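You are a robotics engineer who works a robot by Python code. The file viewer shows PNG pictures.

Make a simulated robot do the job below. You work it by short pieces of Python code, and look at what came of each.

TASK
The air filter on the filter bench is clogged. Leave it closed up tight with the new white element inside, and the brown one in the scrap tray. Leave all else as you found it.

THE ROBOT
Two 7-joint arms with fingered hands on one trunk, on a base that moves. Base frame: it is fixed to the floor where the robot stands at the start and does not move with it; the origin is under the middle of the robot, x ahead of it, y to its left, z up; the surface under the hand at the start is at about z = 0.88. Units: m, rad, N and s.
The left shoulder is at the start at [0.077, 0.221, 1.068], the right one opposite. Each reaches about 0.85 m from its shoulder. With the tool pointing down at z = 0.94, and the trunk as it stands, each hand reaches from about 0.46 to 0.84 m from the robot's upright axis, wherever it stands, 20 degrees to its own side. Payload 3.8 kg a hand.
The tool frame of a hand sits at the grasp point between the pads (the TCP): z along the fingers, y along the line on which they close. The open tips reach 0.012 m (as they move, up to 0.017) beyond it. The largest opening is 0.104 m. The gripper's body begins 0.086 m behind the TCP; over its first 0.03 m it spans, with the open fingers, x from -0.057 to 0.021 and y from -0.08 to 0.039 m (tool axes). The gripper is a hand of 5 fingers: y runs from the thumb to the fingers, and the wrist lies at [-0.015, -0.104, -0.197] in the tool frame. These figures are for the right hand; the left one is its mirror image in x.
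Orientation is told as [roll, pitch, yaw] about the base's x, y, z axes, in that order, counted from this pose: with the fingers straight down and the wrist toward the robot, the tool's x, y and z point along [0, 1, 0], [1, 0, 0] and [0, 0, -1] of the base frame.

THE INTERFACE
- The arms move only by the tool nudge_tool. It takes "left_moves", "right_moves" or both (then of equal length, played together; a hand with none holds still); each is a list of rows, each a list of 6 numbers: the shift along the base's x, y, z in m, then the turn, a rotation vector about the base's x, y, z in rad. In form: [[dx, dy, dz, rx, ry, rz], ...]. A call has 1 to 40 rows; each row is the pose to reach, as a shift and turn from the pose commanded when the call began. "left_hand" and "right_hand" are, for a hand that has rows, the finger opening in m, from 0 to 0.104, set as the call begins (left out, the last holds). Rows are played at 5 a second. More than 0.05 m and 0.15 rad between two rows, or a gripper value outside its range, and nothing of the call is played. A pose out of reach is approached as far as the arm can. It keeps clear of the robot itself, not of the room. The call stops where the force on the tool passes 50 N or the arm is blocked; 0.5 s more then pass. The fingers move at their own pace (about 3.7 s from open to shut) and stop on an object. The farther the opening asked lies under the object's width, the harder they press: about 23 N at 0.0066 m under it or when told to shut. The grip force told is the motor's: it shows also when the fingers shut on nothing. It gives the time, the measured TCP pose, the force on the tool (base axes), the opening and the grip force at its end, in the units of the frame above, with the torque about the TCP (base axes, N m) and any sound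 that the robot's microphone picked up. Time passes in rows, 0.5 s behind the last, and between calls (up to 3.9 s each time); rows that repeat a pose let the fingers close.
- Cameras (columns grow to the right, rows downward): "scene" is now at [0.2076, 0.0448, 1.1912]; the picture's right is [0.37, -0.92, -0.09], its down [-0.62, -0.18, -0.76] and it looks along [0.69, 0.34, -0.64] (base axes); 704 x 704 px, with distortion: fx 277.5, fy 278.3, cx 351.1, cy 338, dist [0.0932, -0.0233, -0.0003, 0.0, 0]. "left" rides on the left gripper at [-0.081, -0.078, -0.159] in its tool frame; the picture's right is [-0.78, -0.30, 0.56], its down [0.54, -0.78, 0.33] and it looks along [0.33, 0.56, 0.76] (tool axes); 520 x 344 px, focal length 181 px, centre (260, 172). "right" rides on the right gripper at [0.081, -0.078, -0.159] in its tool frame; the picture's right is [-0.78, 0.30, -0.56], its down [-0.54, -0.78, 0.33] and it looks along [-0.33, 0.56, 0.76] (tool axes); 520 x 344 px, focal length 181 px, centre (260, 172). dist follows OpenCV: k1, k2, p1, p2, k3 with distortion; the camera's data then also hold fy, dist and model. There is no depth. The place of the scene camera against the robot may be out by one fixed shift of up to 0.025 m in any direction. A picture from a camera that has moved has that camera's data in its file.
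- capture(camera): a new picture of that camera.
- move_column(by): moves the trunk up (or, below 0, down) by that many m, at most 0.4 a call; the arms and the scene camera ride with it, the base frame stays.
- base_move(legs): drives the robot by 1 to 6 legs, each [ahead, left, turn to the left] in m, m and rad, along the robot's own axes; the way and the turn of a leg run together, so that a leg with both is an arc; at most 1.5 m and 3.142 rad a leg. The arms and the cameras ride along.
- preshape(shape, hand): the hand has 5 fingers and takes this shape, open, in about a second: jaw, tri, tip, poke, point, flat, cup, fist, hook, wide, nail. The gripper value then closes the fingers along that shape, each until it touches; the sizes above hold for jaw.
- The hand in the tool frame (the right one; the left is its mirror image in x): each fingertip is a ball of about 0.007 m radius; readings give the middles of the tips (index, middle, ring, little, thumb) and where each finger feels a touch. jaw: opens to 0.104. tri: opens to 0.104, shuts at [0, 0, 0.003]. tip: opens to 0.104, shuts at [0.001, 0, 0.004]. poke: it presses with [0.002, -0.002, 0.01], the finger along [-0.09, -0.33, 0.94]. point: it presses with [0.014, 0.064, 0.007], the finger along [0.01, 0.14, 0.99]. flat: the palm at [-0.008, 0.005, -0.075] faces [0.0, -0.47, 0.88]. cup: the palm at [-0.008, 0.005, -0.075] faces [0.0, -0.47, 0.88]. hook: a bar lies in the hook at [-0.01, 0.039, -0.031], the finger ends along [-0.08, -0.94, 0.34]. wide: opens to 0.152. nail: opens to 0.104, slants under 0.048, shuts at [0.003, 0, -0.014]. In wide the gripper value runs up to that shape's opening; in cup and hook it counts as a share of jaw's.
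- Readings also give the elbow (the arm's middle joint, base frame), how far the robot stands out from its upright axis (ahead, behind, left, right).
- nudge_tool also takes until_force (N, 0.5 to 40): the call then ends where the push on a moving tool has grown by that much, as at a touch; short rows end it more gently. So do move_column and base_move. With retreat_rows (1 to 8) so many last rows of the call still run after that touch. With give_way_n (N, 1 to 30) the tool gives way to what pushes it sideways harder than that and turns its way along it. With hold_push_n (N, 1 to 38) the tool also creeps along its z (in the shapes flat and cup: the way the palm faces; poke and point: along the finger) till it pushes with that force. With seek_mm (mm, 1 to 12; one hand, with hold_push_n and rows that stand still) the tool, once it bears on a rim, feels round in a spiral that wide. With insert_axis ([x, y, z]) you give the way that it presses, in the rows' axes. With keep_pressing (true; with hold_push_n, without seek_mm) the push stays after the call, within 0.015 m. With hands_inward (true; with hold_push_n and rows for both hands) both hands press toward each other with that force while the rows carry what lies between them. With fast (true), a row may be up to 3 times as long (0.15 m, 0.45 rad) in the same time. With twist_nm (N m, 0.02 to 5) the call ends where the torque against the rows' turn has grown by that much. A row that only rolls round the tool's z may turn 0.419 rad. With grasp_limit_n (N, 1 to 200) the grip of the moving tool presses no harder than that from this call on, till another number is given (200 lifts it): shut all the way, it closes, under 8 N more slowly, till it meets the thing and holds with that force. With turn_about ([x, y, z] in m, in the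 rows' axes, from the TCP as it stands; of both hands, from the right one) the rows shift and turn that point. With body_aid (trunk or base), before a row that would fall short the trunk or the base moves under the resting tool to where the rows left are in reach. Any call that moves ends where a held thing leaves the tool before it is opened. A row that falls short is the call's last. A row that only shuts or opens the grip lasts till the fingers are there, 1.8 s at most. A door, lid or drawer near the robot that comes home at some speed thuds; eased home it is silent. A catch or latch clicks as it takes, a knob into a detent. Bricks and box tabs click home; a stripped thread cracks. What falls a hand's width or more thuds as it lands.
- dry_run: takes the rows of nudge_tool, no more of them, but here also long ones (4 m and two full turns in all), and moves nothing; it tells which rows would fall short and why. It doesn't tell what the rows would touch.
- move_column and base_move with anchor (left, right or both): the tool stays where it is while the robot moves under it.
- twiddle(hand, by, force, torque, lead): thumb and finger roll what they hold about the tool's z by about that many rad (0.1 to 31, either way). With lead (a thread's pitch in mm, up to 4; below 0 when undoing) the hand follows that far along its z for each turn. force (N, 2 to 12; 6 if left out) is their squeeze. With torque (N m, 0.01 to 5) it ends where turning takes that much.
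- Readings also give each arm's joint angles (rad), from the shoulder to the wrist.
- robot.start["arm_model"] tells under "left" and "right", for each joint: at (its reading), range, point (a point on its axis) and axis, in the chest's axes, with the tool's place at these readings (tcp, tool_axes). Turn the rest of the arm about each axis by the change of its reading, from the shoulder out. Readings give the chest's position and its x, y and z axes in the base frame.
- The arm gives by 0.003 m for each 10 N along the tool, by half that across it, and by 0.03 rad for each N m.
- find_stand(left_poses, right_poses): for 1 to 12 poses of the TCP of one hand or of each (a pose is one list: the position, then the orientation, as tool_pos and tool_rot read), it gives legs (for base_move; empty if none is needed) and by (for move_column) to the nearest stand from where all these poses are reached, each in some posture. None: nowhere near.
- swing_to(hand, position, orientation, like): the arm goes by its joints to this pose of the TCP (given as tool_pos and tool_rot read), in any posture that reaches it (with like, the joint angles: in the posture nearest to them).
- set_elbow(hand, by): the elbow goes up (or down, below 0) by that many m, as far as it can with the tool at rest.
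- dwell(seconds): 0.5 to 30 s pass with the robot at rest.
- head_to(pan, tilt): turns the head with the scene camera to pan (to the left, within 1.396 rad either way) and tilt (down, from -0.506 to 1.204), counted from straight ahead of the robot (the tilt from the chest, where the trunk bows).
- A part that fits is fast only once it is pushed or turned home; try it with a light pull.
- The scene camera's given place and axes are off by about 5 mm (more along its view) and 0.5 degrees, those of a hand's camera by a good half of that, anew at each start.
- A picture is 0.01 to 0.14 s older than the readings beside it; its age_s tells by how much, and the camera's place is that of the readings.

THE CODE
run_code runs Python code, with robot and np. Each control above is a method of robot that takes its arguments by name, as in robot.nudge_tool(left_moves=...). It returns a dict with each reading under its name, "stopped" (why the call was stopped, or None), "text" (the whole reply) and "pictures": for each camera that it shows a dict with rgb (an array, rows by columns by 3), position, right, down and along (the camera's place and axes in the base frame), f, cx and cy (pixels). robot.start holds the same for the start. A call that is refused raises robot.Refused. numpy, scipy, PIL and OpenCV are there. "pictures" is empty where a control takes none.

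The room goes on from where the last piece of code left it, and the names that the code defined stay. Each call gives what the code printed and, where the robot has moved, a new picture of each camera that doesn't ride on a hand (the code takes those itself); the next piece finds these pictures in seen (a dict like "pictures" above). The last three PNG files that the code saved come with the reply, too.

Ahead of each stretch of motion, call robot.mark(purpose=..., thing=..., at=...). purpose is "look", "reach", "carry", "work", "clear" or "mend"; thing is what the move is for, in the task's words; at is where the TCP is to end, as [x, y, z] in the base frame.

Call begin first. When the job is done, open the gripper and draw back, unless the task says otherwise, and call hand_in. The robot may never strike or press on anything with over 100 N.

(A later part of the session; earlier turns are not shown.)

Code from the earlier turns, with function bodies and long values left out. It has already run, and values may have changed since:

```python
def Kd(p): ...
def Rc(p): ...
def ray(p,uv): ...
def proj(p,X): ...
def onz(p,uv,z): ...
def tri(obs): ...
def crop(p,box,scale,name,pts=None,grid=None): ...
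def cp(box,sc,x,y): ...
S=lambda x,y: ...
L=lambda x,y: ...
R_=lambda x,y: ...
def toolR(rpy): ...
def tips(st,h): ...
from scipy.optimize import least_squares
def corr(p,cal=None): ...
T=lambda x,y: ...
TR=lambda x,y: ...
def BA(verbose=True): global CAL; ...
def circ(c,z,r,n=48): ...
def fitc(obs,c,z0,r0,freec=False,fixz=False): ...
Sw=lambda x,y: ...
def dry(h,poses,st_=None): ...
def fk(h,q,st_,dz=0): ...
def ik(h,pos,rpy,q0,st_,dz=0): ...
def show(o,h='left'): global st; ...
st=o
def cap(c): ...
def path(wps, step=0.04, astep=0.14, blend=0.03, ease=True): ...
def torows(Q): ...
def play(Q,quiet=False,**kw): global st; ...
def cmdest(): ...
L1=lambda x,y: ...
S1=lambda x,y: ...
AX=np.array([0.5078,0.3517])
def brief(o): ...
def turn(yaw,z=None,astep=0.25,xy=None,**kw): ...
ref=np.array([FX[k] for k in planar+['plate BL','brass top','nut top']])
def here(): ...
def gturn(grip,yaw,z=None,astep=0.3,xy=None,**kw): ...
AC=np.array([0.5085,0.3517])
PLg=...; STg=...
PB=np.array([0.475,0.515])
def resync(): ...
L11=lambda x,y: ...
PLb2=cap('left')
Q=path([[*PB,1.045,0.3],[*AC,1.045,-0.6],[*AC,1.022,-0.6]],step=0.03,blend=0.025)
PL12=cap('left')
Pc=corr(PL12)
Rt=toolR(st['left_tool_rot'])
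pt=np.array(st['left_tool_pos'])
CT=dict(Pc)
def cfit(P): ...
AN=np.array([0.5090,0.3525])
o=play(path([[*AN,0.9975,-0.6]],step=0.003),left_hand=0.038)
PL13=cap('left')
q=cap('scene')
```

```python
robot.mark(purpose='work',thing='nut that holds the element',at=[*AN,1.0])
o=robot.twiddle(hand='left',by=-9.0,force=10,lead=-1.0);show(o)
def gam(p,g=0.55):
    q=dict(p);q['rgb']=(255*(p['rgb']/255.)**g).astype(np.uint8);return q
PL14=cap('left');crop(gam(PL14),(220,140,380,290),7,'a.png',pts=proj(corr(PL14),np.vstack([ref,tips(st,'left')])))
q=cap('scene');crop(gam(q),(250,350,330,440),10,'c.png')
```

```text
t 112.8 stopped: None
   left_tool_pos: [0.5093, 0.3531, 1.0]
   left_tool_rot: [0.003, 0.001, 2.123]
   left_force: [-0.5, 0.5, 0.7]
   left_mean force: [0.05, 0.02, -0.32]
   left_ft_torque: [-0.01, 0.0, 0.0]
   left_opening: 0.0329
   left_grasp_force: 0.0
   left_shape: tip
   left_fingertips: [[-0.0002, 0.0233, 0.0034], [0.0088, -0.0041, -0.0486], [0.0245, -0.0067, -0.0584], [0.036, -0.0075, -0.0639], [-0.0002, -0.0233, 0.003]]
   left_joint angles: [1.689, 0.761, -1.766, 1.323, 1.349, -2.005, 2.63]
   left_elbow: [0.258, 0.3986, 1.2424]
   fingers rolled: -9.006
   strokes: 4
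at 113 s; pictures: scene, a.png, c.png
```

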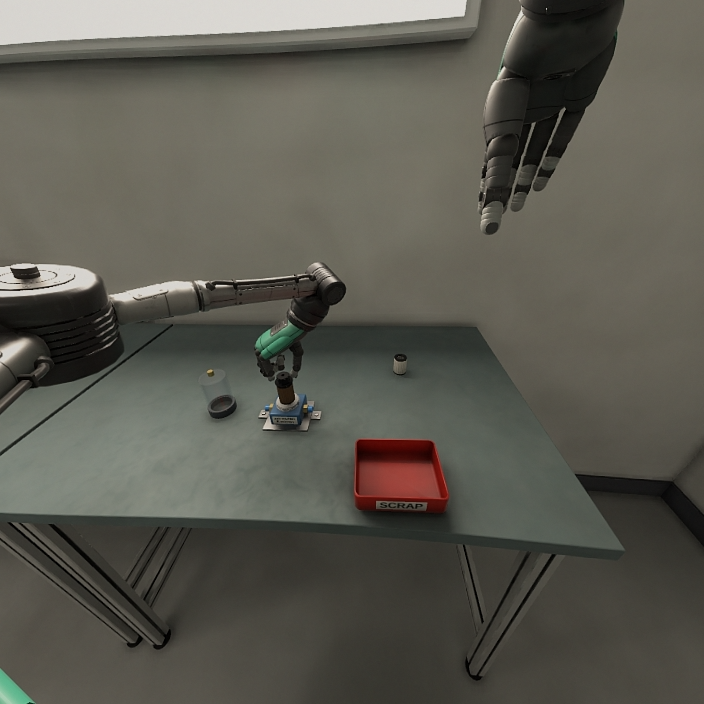

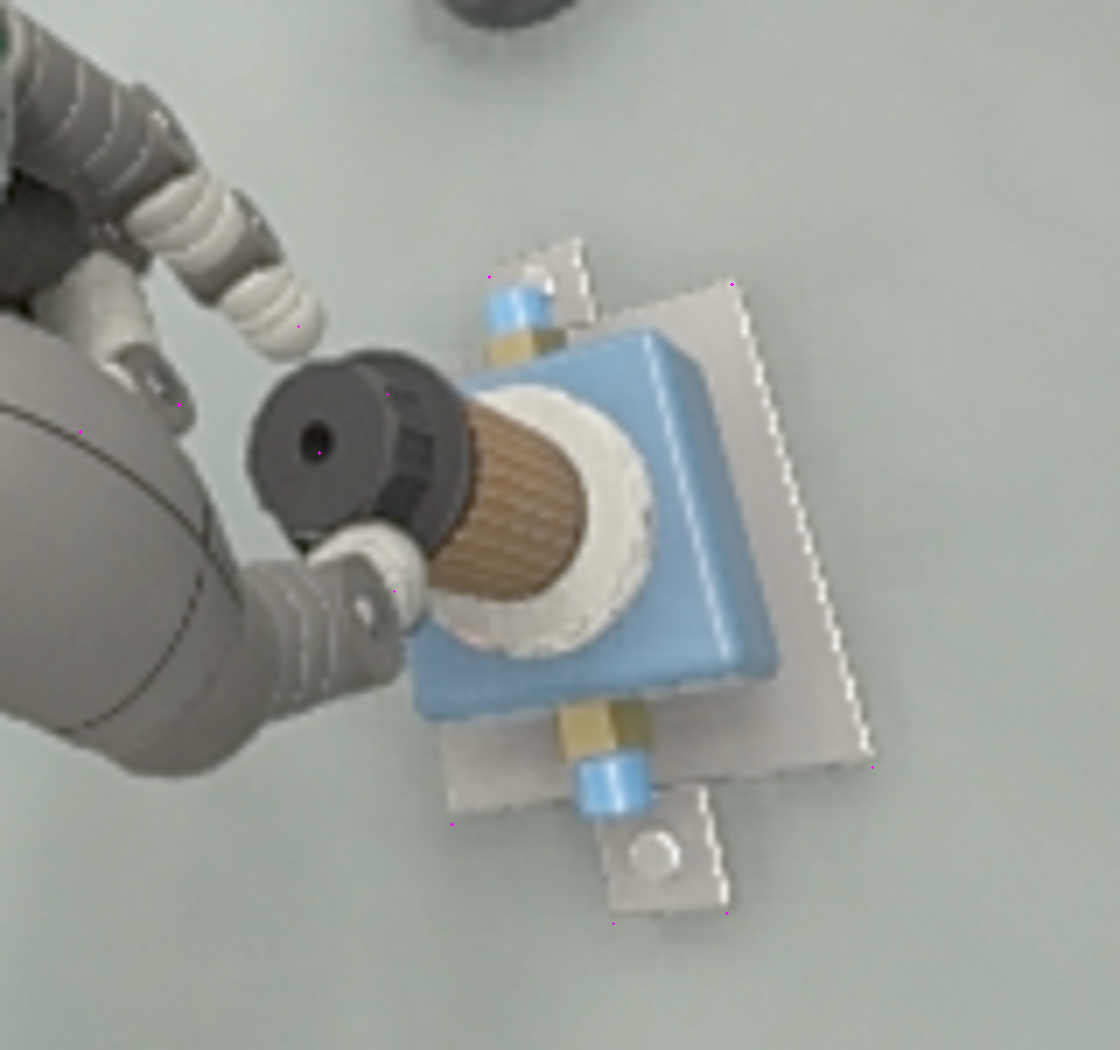

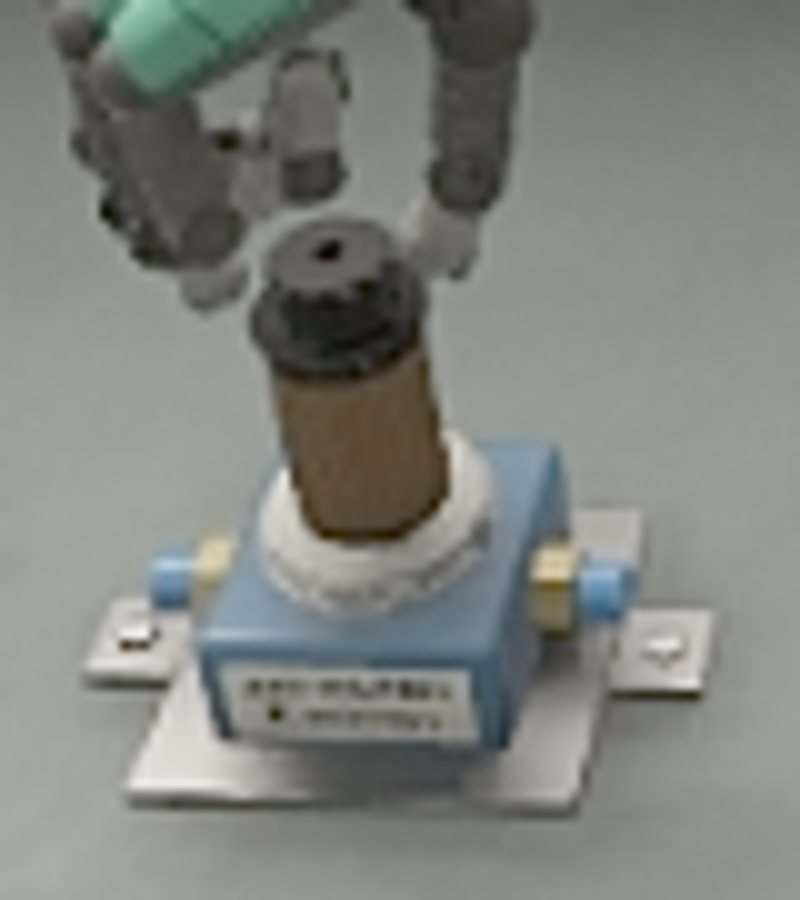

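```python
resync()
NUTTURN=9.0
def nutstroke(z0):
    global NUTTURN,PLg,STg
    o=gturn(0.038,-2.1,z0,astep=0.35,xy=[0.5086,0.352])
    if o['stopped']: return 'stop'
    o=play([here()],quiet=True,left_hand=0.0,grasp_limit_n=14);brief(o)
    PLg=cap('left');STg=st
    o=turn(0.0,z0+0.0028,astep=0.28,twist_nm=0.5);NUTTURN+=2.1
    if o['stopped']: return 'stop'
    if o['left_force'][2]>-1.3: return 'free?'
    o=turn(2.0,z0+0.003,astep=0.28,twist_nm=0.5);NUTTURN+=2.0
    if o['stopped']: return 'stop'
    if o['left_force'][2]>-1.3: return 'free?'
    return 'held'
print(nutstroke(0.9992),NUTTURN)
PL15=cap('left');crop(gam(PL15),(220,140,380,290),7,'a.png',pts=proj(corr(PL15),np.vstack([ref,tips(st,'left')])))
crop(gam(PLg),(220,140,380,290),7,'b.png')
q=cap('scene');crop(gam(q),(250,350,330,440),10,'c.png')
```

```text
cmd est [0.5089 0.3529 0.9997] 2.129 was {'p': array([0.509 , 0.3525, 0.9975]), 'yaw': -0.6}
rows 15 dt 3.7
t 116.5 stop None pos [0.5087, 0.351, 1.0005] rot [0.004, -0.002, -2.102] F [0.6, -0.7, -0.6] T [0.0, 0.01, 0.0] open 0.0387 grip 0.0
t 118.0 stop None pos [0.5089, 0.3509, 1.0003] rot [0.002, -0.001, -2.098] F [0.2, 0.06, -0.2] T [0.01, -0.01, 0.02] open 0.0195 grip 14.4
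    left_touch: [[0.0012, 0.012, 0.0041], -, -, -, [-0.0002, -0.0136, 0.0029]]
t 120.2 stop None pos [0.5084, 0.3532, 1.0016] rot [-0.003, -0.002, -0.005] F [0.0, -1.1, -2.8] T [-0.02, -0.03, -0.02] open 0.0181 grip 14.0
    left_touch: [[-0.0007, 0.0133, 0.0038], -, -, -, [0.0, -0.0124, 0.0036]]
t 122.4 stop None pos [0.508, 0.3532, 1.0019] rot [0.007, 0.003, 1.999] F [2.0, 0.7, -1.7] T [-0.02, -0.02, -0.02] open 0.0178 grip 14.4
    left_touch: [[0.0003, 0.013, 0.0036], -, -, -, [-0.0002, -0.0132, 0.0028]]
held 13.1
at 122 s; pictures: scene, a.png, b.png, c.png
```

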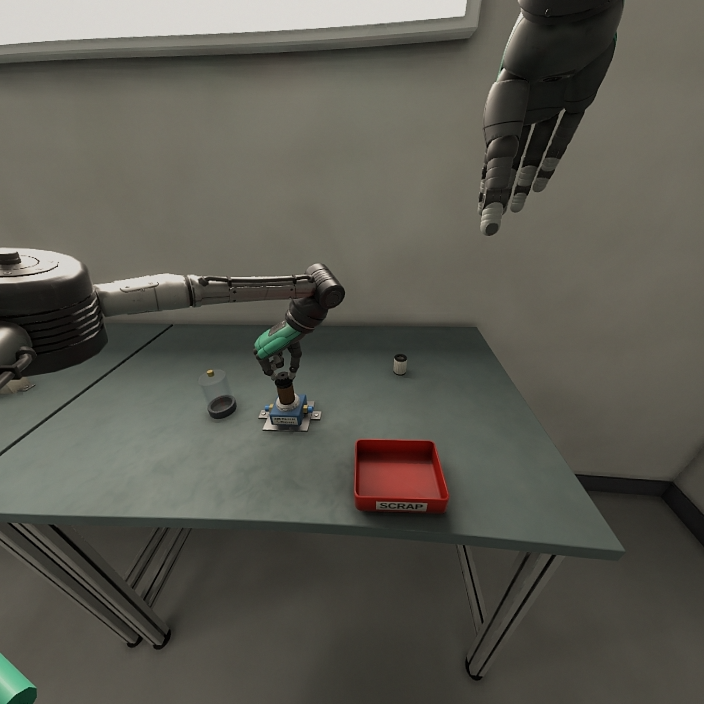

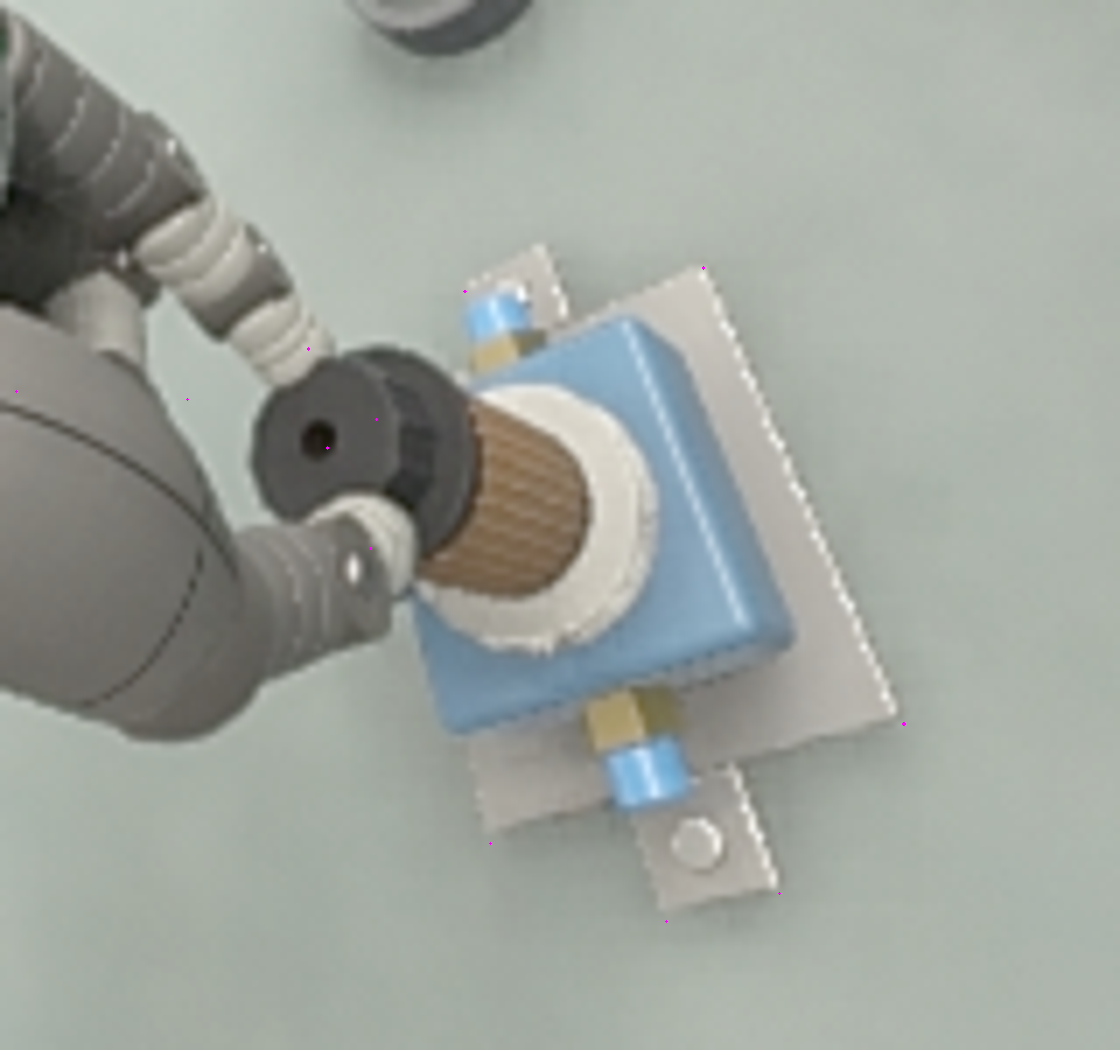

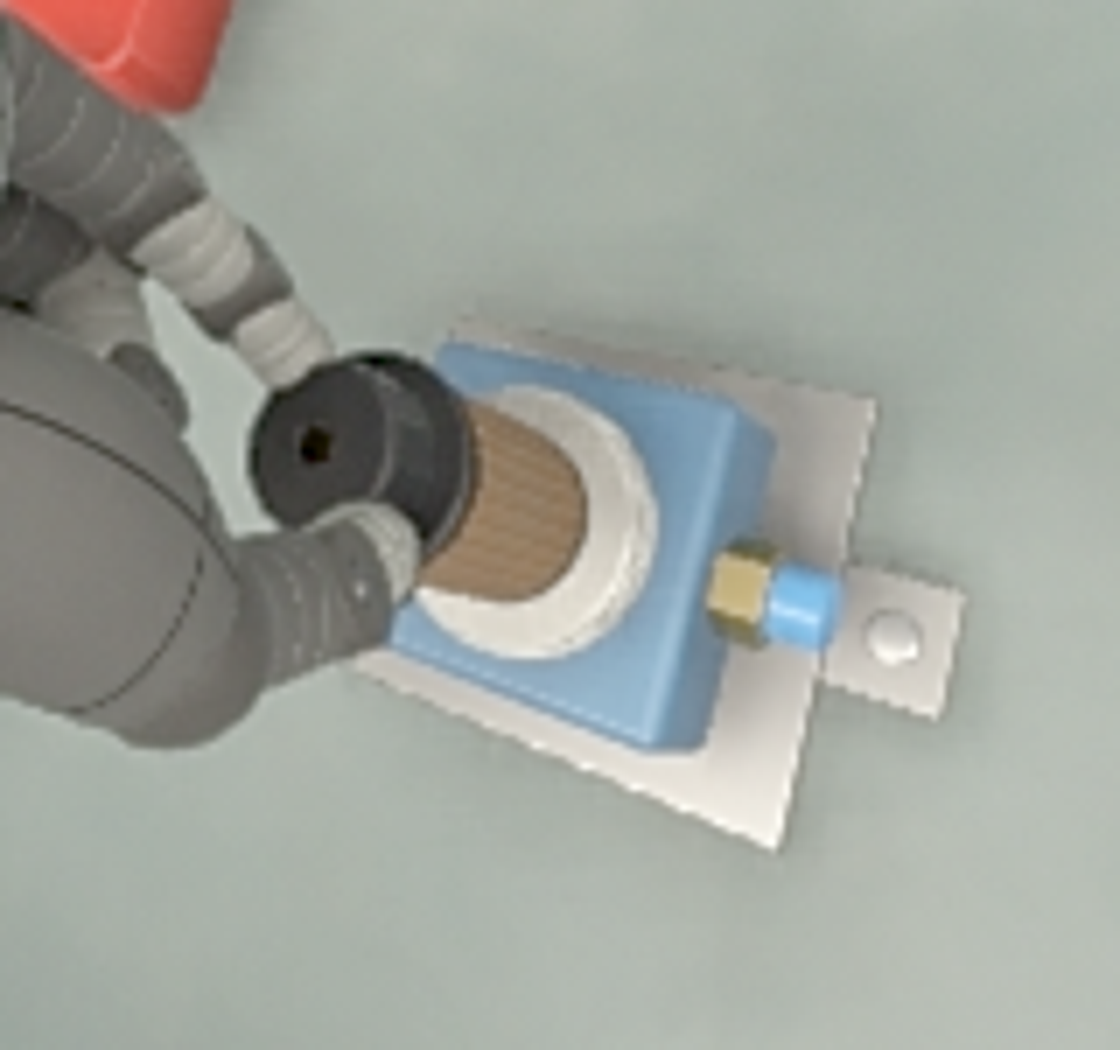

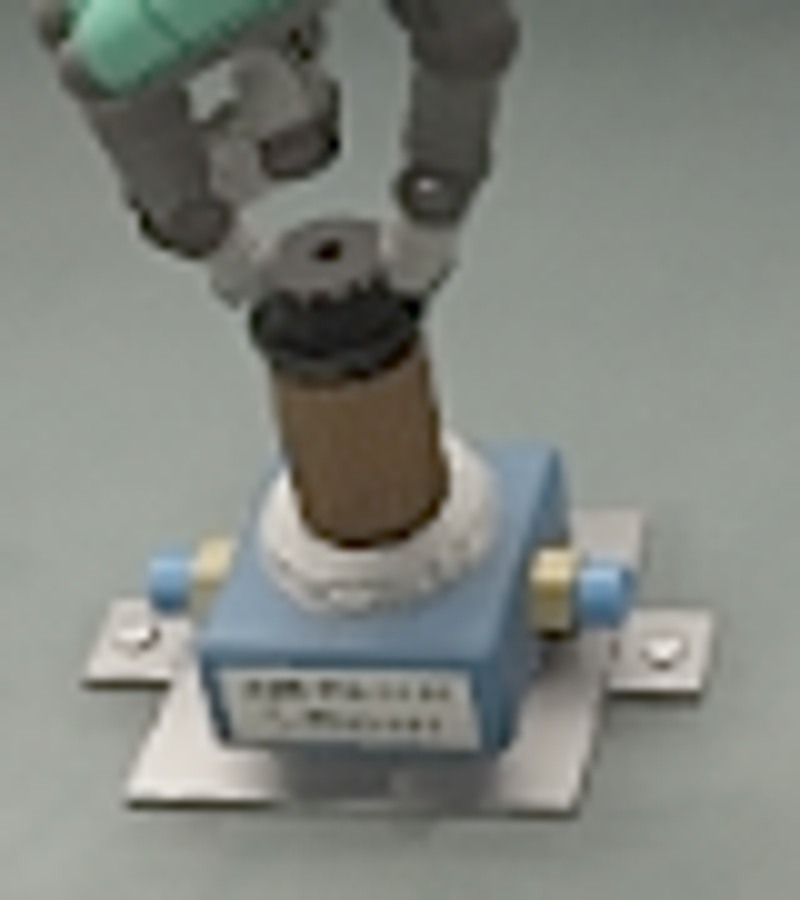

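```python
def nutstroke(z0):
    global NUTTURN,PLg,STg
    o=gturn(0.038,-2.1,z0,astep=0.35,xy=[0.5086,0.352])
    if o['stopped']: return 'stop'
    o=play([here()],quiet=True,left_hand=0.0,grasp_limit_n=14);brief(o)
    PLg=cap('left');STg=st
    o=turn(0.0,z0+0.0032,astep=0.28,twist_nm=0.5);NUTTURN+=2.1
    if o['stopped']: return 'stop'
    if o['left_force'][2]>-1.3: return 'free?'
    o=turn(2.0,z0+0.004,astep=0.28,twist_nm=0.5);NUTTURN+=2.0
    if o['stopped']: return 'stop'
    if o['left_force'][2]>-1.3: return 'free?'
    return 'held'
for z0 in (0.9994,1.0):
    res=nutstroke(z0);print(res,NUTTURN)
    if res!='held': break
PL15=cap('left');crop(gam(PL15),(220,140,380,290),7,'a.png',pts=proj(corr(PL15),np.vstack([ref,tips(st,'left')])))
q=cap('scene');crop(gam(q),(250,350,330,440),10,'c.png')
```

```text
rows 14 dt 4.1
t 126.5 stop None pos [0.5081, 0.351, 0.9999] rot [0.006, 0.001, -2.103] F [-0.2, -0.4, 0.4] T [0.01, 0.0, -0.01] open 0.0362 grip 0.1
t 128.0 stop None pos [0.5081, 0.3509, 0.9996] rot [0.001, 0.002, -2.105] F [-0.39, -0.3, 0.13] T [0.02, -0.02, 0.01] open 0.0204 grip 14.3
    left_touch: [[-0.0001, 0.0116, 0.0048], -, -, -, [0.0001, -0.0142, 0.0034]]
t 130.3 stop None pos [0.5099, 0.3523, 1.0002] rot [0.003, -0.001, 0.0] F [2.7, -1.2, -3.1] T [-0.01, -0.05, -0.04] open 0.0195 grip 13.7
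    left_touch: [[-0.0012, 0.0129, 0.0046], -, -, -, [-0.0011, -0.0127, 0.0029]]
t 132.5 stop None pos [0.5077, 0.3532, 1.0017] rot [0.003, -0.004, 2.001] F [0.4, 1.0, -3.7] T [0.0, 0.02, -0.05] open 0.0193 grip 13.6
    left_touch: [[-0.0012, 0.0126, 0.004], -, -, -, [-0.0009, -0.0142, 0.0033]]
held 17.2
rows 14 dt 5.9
t 138.4 stop None pos [0.51, 0.3514, 1.0012] rot [0.0, -0.004, -2.105] F [0.5, -1.0, -0.1] T [0.04, 0.01, -0.02] open 0.0373 grip 0.1
t 139.9 stop None pos [0.5087, 0.3502, 0.9997] rot [0.0, -0.004, -2.105] F [-0.53, -0.69, 0.11] T [-0.03, 0.01, 0.03] open 0.0189 grip 14.4
    left_touch: [[-0.0025, 0.0117, 0.0051], -, -, -, [-0.0015, -0.0139, 0.0029]]
t 142.1 stop None pos [0.5106, 0.3522, 1.0005] rot [-0.004, -0.007, -0.001] F [1.9, -0.5, -3.6] T [-0.02, 0.01, 0.0] open 0.0186 grip 13.9
    left_touch: [[-0.0002, 0.0124, 0.0036], -, -, -, [-0.0009, -0.0135, 0.0028]]
t 144.4 stop None pos [0.5087, 0.3528, 1.0005] rot [-0.002, -0.002, 1.995] F [-0.8, 2.3, -4.2] T [0.04, 0.03, 0.01] open 0.0182 grip 14.0
    left_touch: [[-0.0006, 0.0122, 0.0056], -, -, -, [-0.0005, -0.014, 0.0034]]
held 21.3
at 144 s; pictures: scene, a.png, c.png
```

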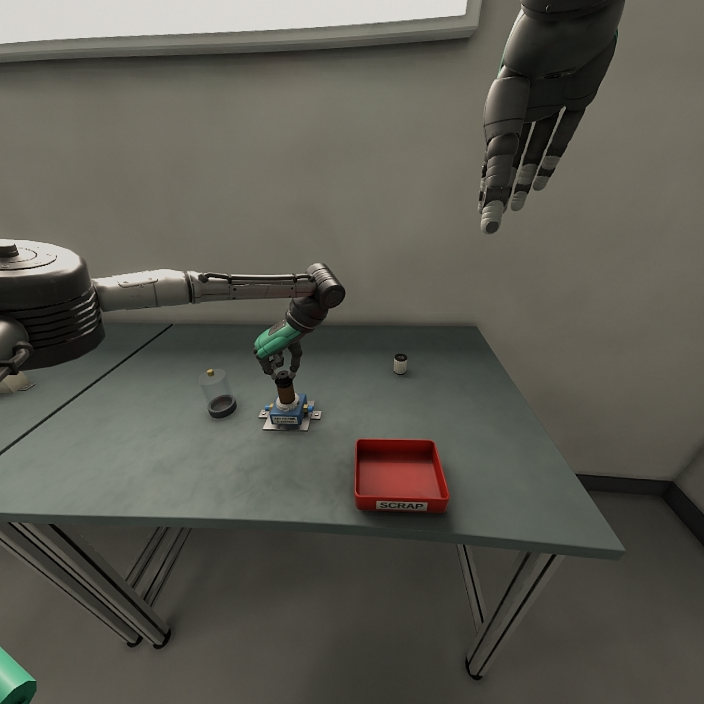

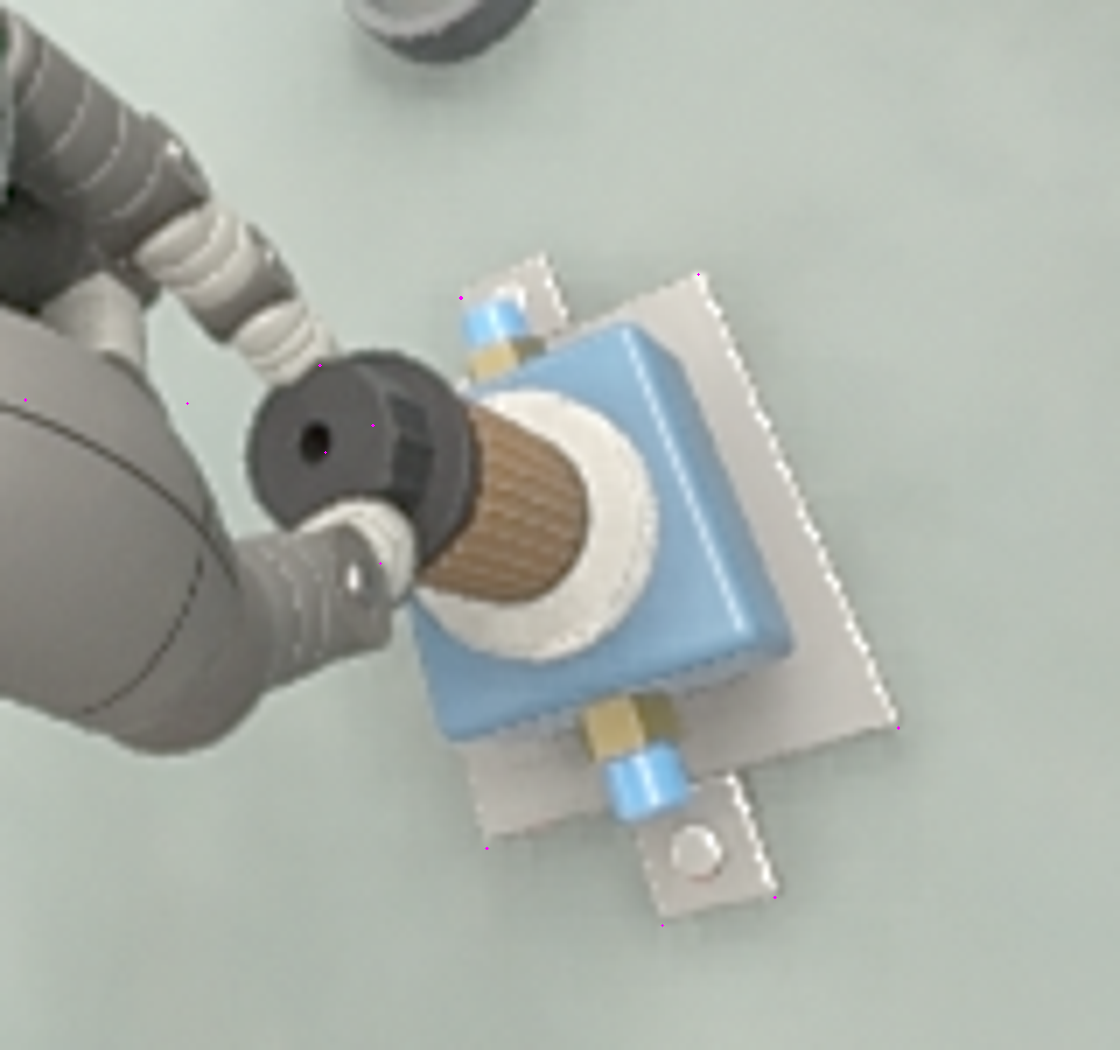

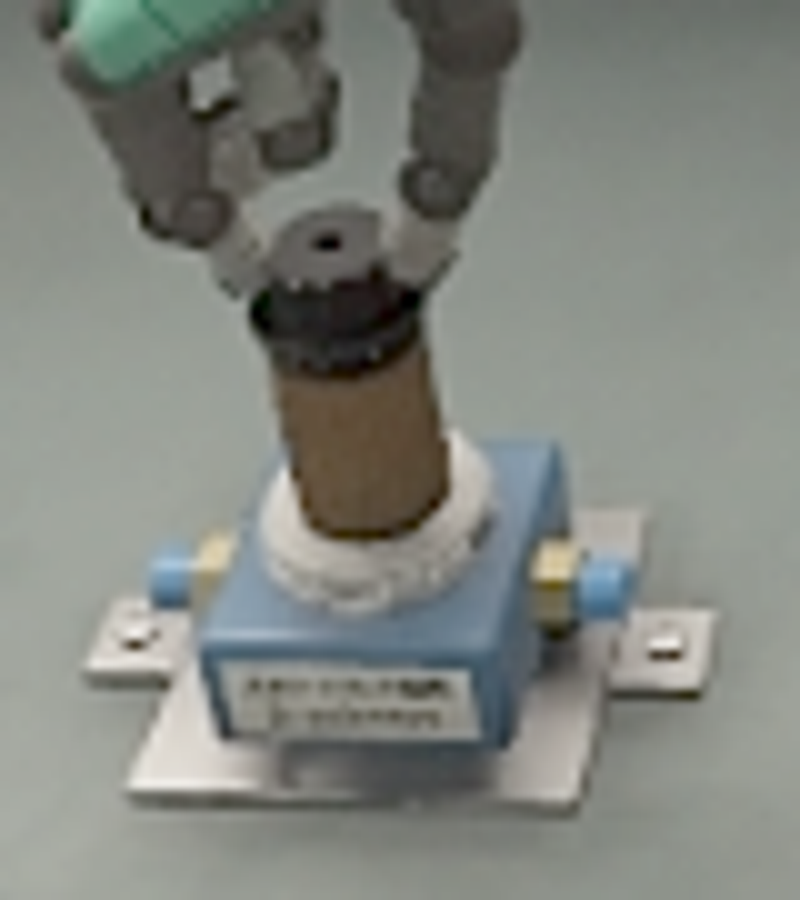

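```python
def nutstroke(z0):
    global NUTTURN,PLg,STg
    o=gturn(0.038,-2.15,z0,astep=0.35,xy=[0.5086,0.352])
    if o['stopped']: return 'stop'
    o=play([here()],quiet=True,left_hand=0.0,grasp_limit_n=14);brief(o)
    PLg=cap('left');STg=st
    o=turn(2.05,z0+0.0042,astep=0.28,twist_nm=0.5);NUTTURN+=4.2
    if o['stopped']: return 'stop'
    if o['left_force'][2]>-1.5: return 'free?'
    return 'held'
for z0 in (1.0005,1.001,1.0016):
    res=nutstroke(z0);print(res,NUTTURN)
    if res!='held': break
PL15=cap('left');crop(gam(PL15),(220,140,380,290),7,'a.png',pts=proj(corr(PL15),np.vstack([ref,tips(st,'left')])))
q=cap('scene');crop(gam(q),(250,350,330,440),10,'c.png')
```

```text
rows 14 dt 5.0
t 149.4 stop None pos [0.5078, 0.3526, 1.0004] rot [0.005, -0.003, -2.155] F [-0.9, -0.2, 0.1] T [-0.01, -0.03, -0.02] open 0.0398 grip 0.0
t 151.1 stop None pos [0.5093, 0.3529, 1.0018] rot [-0.001, -0.002, -2.155] F [0.4, 0.14, 0.01] T [0.01, 0.02, 0.02] open 0.0237 grip 13.8
    left_touch: [[-0.0009, 0.0131, 0.0023], -, -, -, [-0.001, -0.0131, 0.0032]]
t 154.8 stop None pos [0.5073, 0.353, 1.0066] rot [-0.001, 0.0, 2.046] F [0.1, -0.4, -0.1] T [-0.02, -0.02, -0.02] open 0.0228 grip 13.6
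    left_touch: [[-0.0011, 0.0142, 0.004], -, -, -, [-0.0032, -0.0134, 0.0027]]
free? 25.5
at 155 s; pictures: scene, a.png, c.png
```

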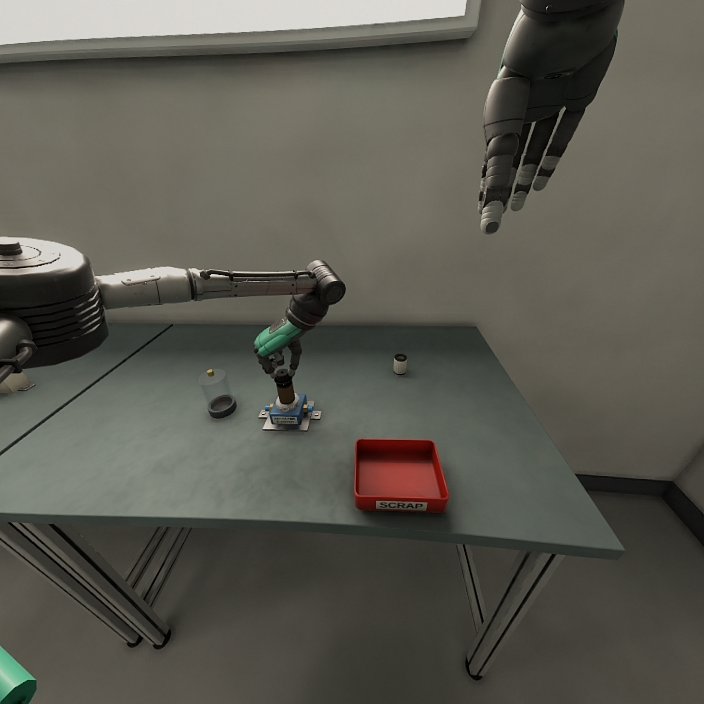

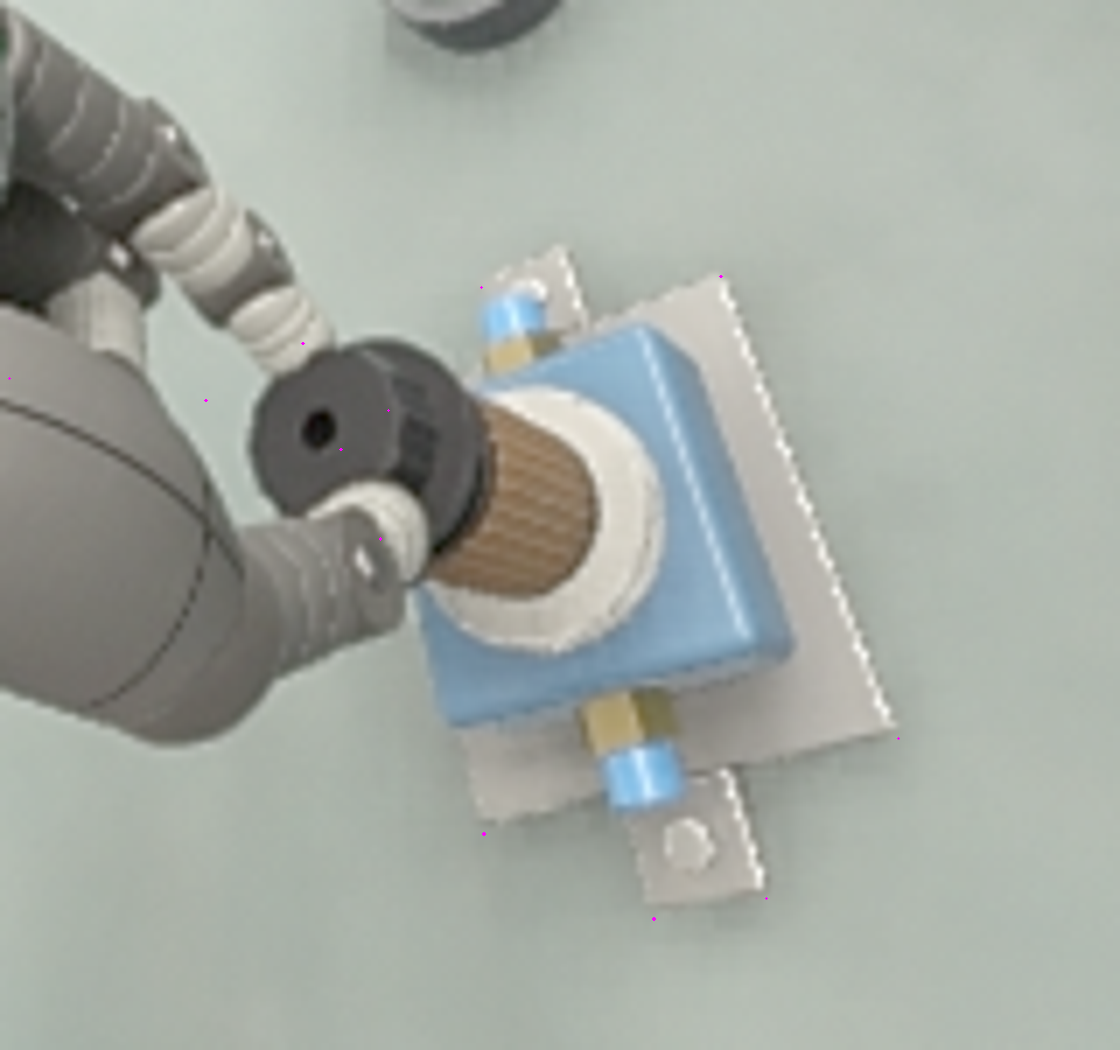

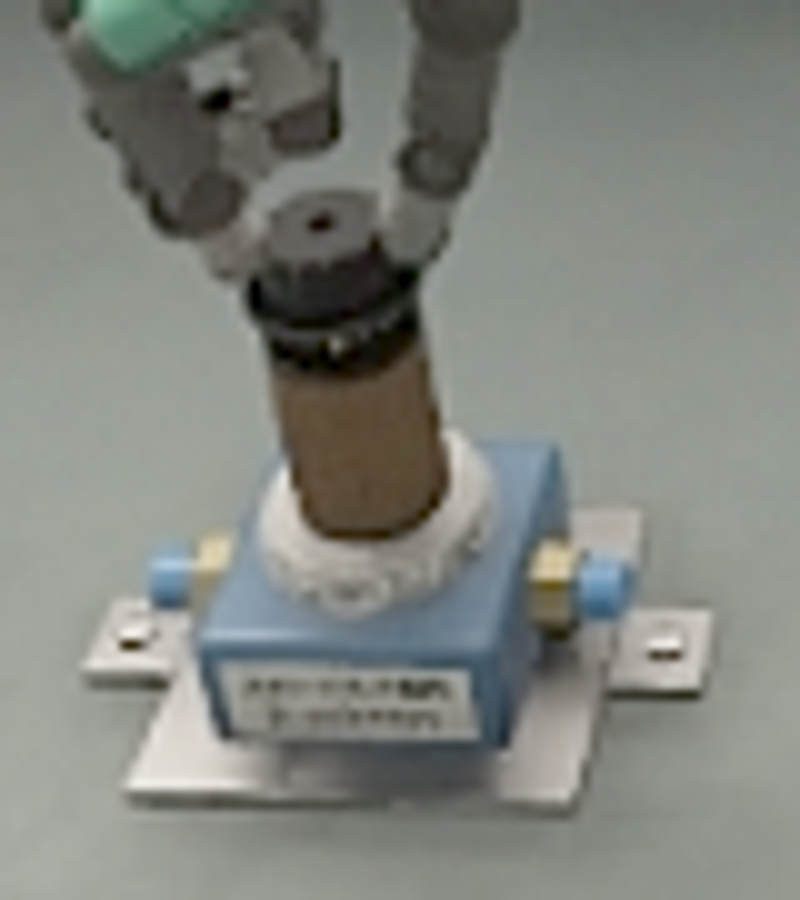

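```python
PLnutfree=PL15;STnutfree=st
PN=np.array([0.42,0.25])
robot.mark(purpose='carry',thing='nut that holds the element',at=[*PN,0.90])
o=play(path([[0.5086,0.352,1.02,2.05]],step=0.005),quiet=True,until_force=4);brief(o)
PL16=cap('left');ST16=st;crop(gam(PL16),(220,140,380,290),7,'b.png')
if o['stopped'] is None and o['left_opening']>0.015:
    Q=path([[0.5086,0.352,1.04,1.9],[0.44,0.275,1.03,1.0],[*PN,0.95,0.5],[*PN,0.912,0.4]],step=0.025,blend=0.03)
    d=robot.dry_run(left_moves=torows(Q))['text'];print(len(Q),d)
    if d.startswith('every'):
        o=play(Q,quiet=True);brief(o)
PL17=cap('left');crop(gam(PL17),(0,0,520,344),2.5,'a.png')
PS3=cap('scene');crop(gam(PS3),(250,350,350,480),8,'c.png')
```

```text
t 156.2 stop None pos [0.5095, 0.3516, 1.0217] rot [-0.001, 0.0, 2.045] F [-0.2, -0.1, -0.1] T [0.01, 0.02, 0.01] open 0.0227 grip 14.6
    left_touch: [[-0.0003, 0.0144, 0.0033], -, -, -, [-0.0025, -0.0127, 0.0031]]
14 every row is in reach
left fingertips at the last pose, as now bent (base frame): [[0.437, 0.257, 0.908], [0.415, 0.257, 0.97], [0.407, 0.272, 0.977], [0.4, 0.282, 0.983], [0.404, 0.241, 0.909]]
t 159.3 stop None pos [0.4199, 0.2494, 0.9106] rot [0.002, 0.005, 0.395] F [0.7, 0.4, 0.1] T [0.01, -0.01, 0.0] open 0.0222 grip 14.2
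    left_touch: [[0.0002, 0.0137, 0.0032], -, -, -, [-0.0012, -0.0128, 0.0036]]
at 159 s; pictures: scene, b.png, a.png, c.png
```

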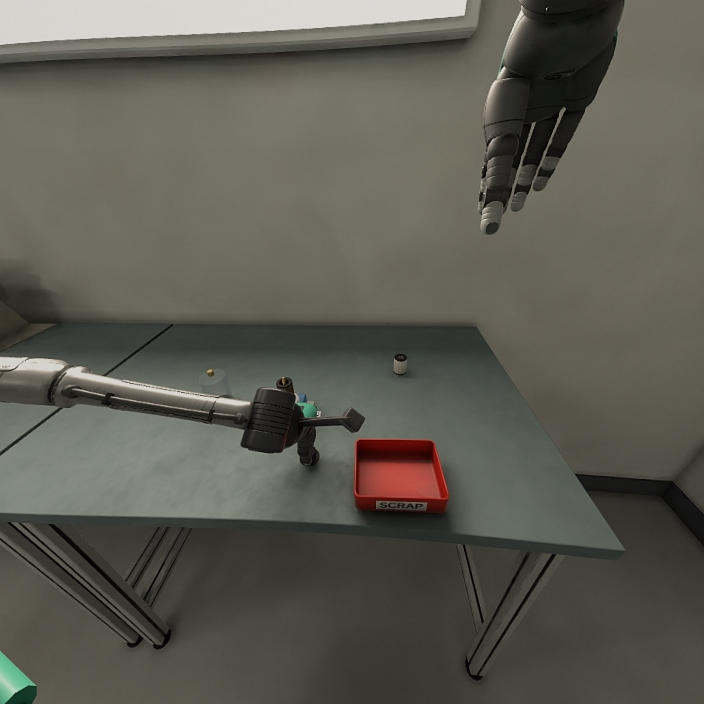

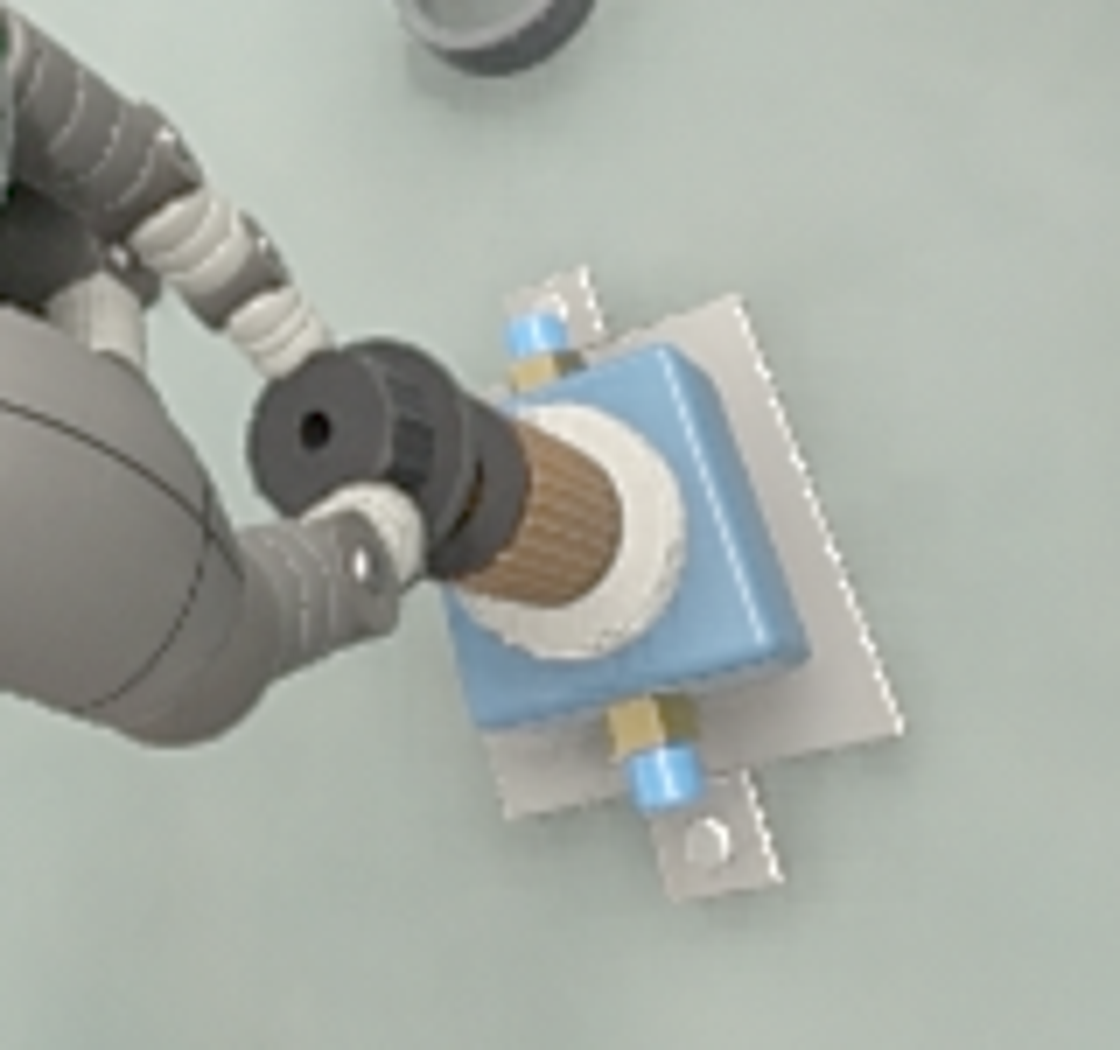

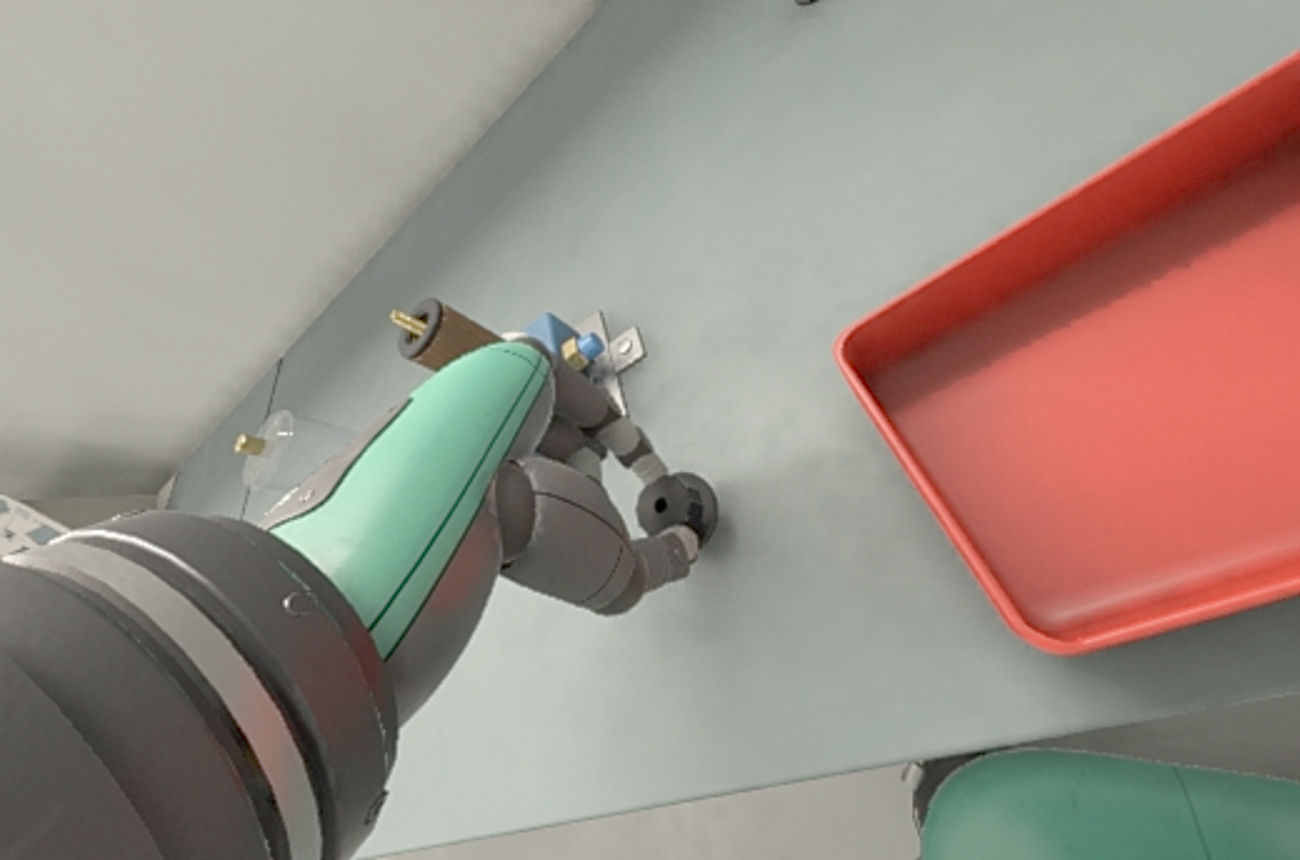

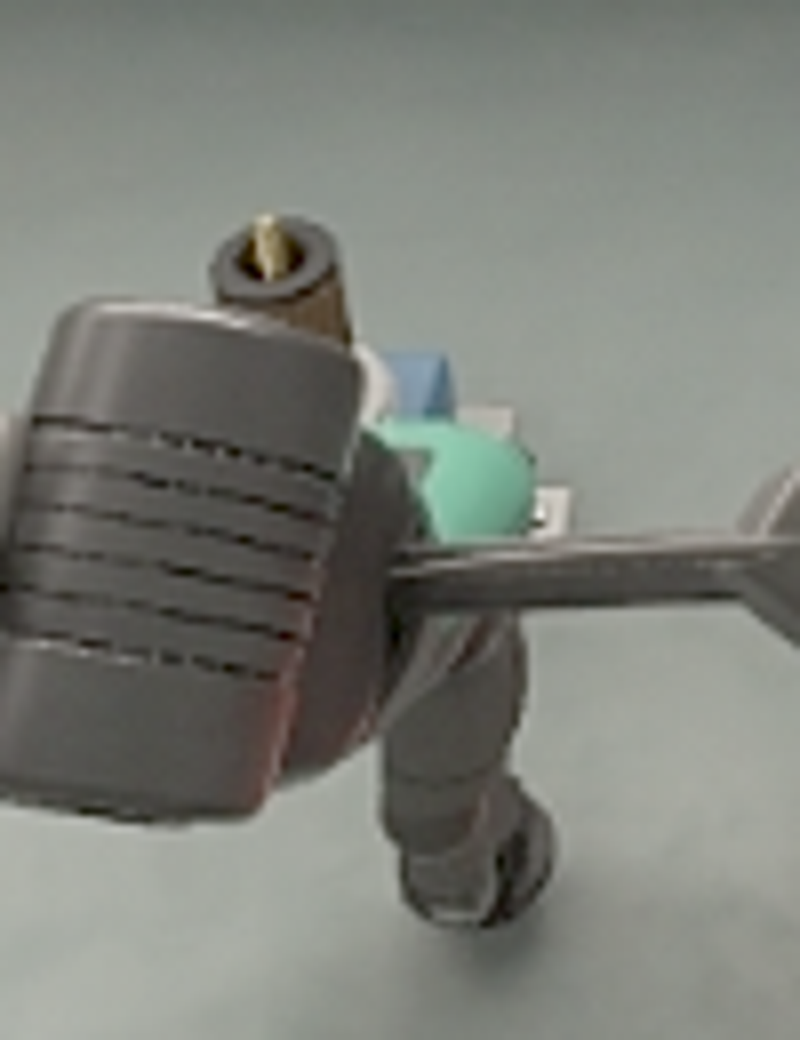

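```python
o=play(path([[*PN,0.894,0.4]],step=0.002,ease=False),quiet=True,until_force=2.0);brief(o)
resync();NUTSET=here();STnutset=st
if o['stopped']:
    robot.mark(purpose='clear',thing='nut that holds the element',at=[*PN,0.95])
    o=play([here()],quiet=True,left_hand=0.046);brief(o)
    PLn=cap('left');STn=st;crop(gam(PLn),(220,140,380,290),7,'b.png')
    robot.mark(purpose='reach',thing='brown element',at=[*AC,0.972])
    Q=path([[*PN,0.96,0.3],[0.445,0.28,1.03,0.0],[*AC,1.03,-0.5]],step=0.03,blend=0.03)
    o=play(Q,quiet=True);brief(o)
    o=robot.preshape(shape='tri',hand='left');st=o;brief(o)
    resync()
PL18=cap('left');ST18=st;crop(gam(PL18),(220,140,380,290),7,'a.png',pts=proj(corr(PL18),np.vstack([ref,circ(AX,0.9825,0.017,24)])))
PS4=cap('scene');crop(gam(PS4),(250,350,350,480),8,'c.png')
```

```text
t 161.7 stop stopped in row 9 (left hand): the force on the tool changed by as much as was asked; the commanded pose now lies on the row's line, as far along as the tool got pos [0.4209, 0.2497, 0.897] rot [0.0, 0.005, 0.397] F [-0.2, -0.5, 1.6] T [0.04, 0.0, -0.03] open 0.0223 grip 13.8
    left_touch: [[-0.0005, 0.0132, 0.0041], -, -, -, [-0.001, -0.0128, 0.0032]]
    stopped in row 9 (left hand): the force on the tool changed by as much as was asked; the commanded pose now lies on the row's line, as far along as the tool got
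cmd est [0.4198 0.2499 0.8974] 0.385 was {'p': array([0.42 , 0.25 , 0.894]), 'yaw': 0.4}
t 163.4 stop None pos [0.4199, 0.25, 0.8969] rot [0.0, 0.005, 0.397] F [0.2, -0.25, 0.54] T [0.02, -0.03, -0.05] open 0.0458 grip 0.0
t 165.9 stop None pos [0.5084, 0.3512, 1.0297] rot [-0.001, -0.001, -0.488] F [-0.1, -0.3, 0.5] T [0.03, 0.0, 0.01] open 0.0463 grip 0.0
t 166.8 stop None pos [0.5083, 0.3509, 1.0292] rot [0.001, 0.001, -0.488] F [-0.4, -0.6, -0.1] T [0.03, -0.02, -0.01] open 0.1001 grip 0.1
cmd est [0.509  0.3517 1.0295] -0.486 was {'p': array([0.5085, 0.3517, 1.03  ]), 'yaw': -0.5}
at 167 s; pictures: scene, b.png, a.png, c.png
```

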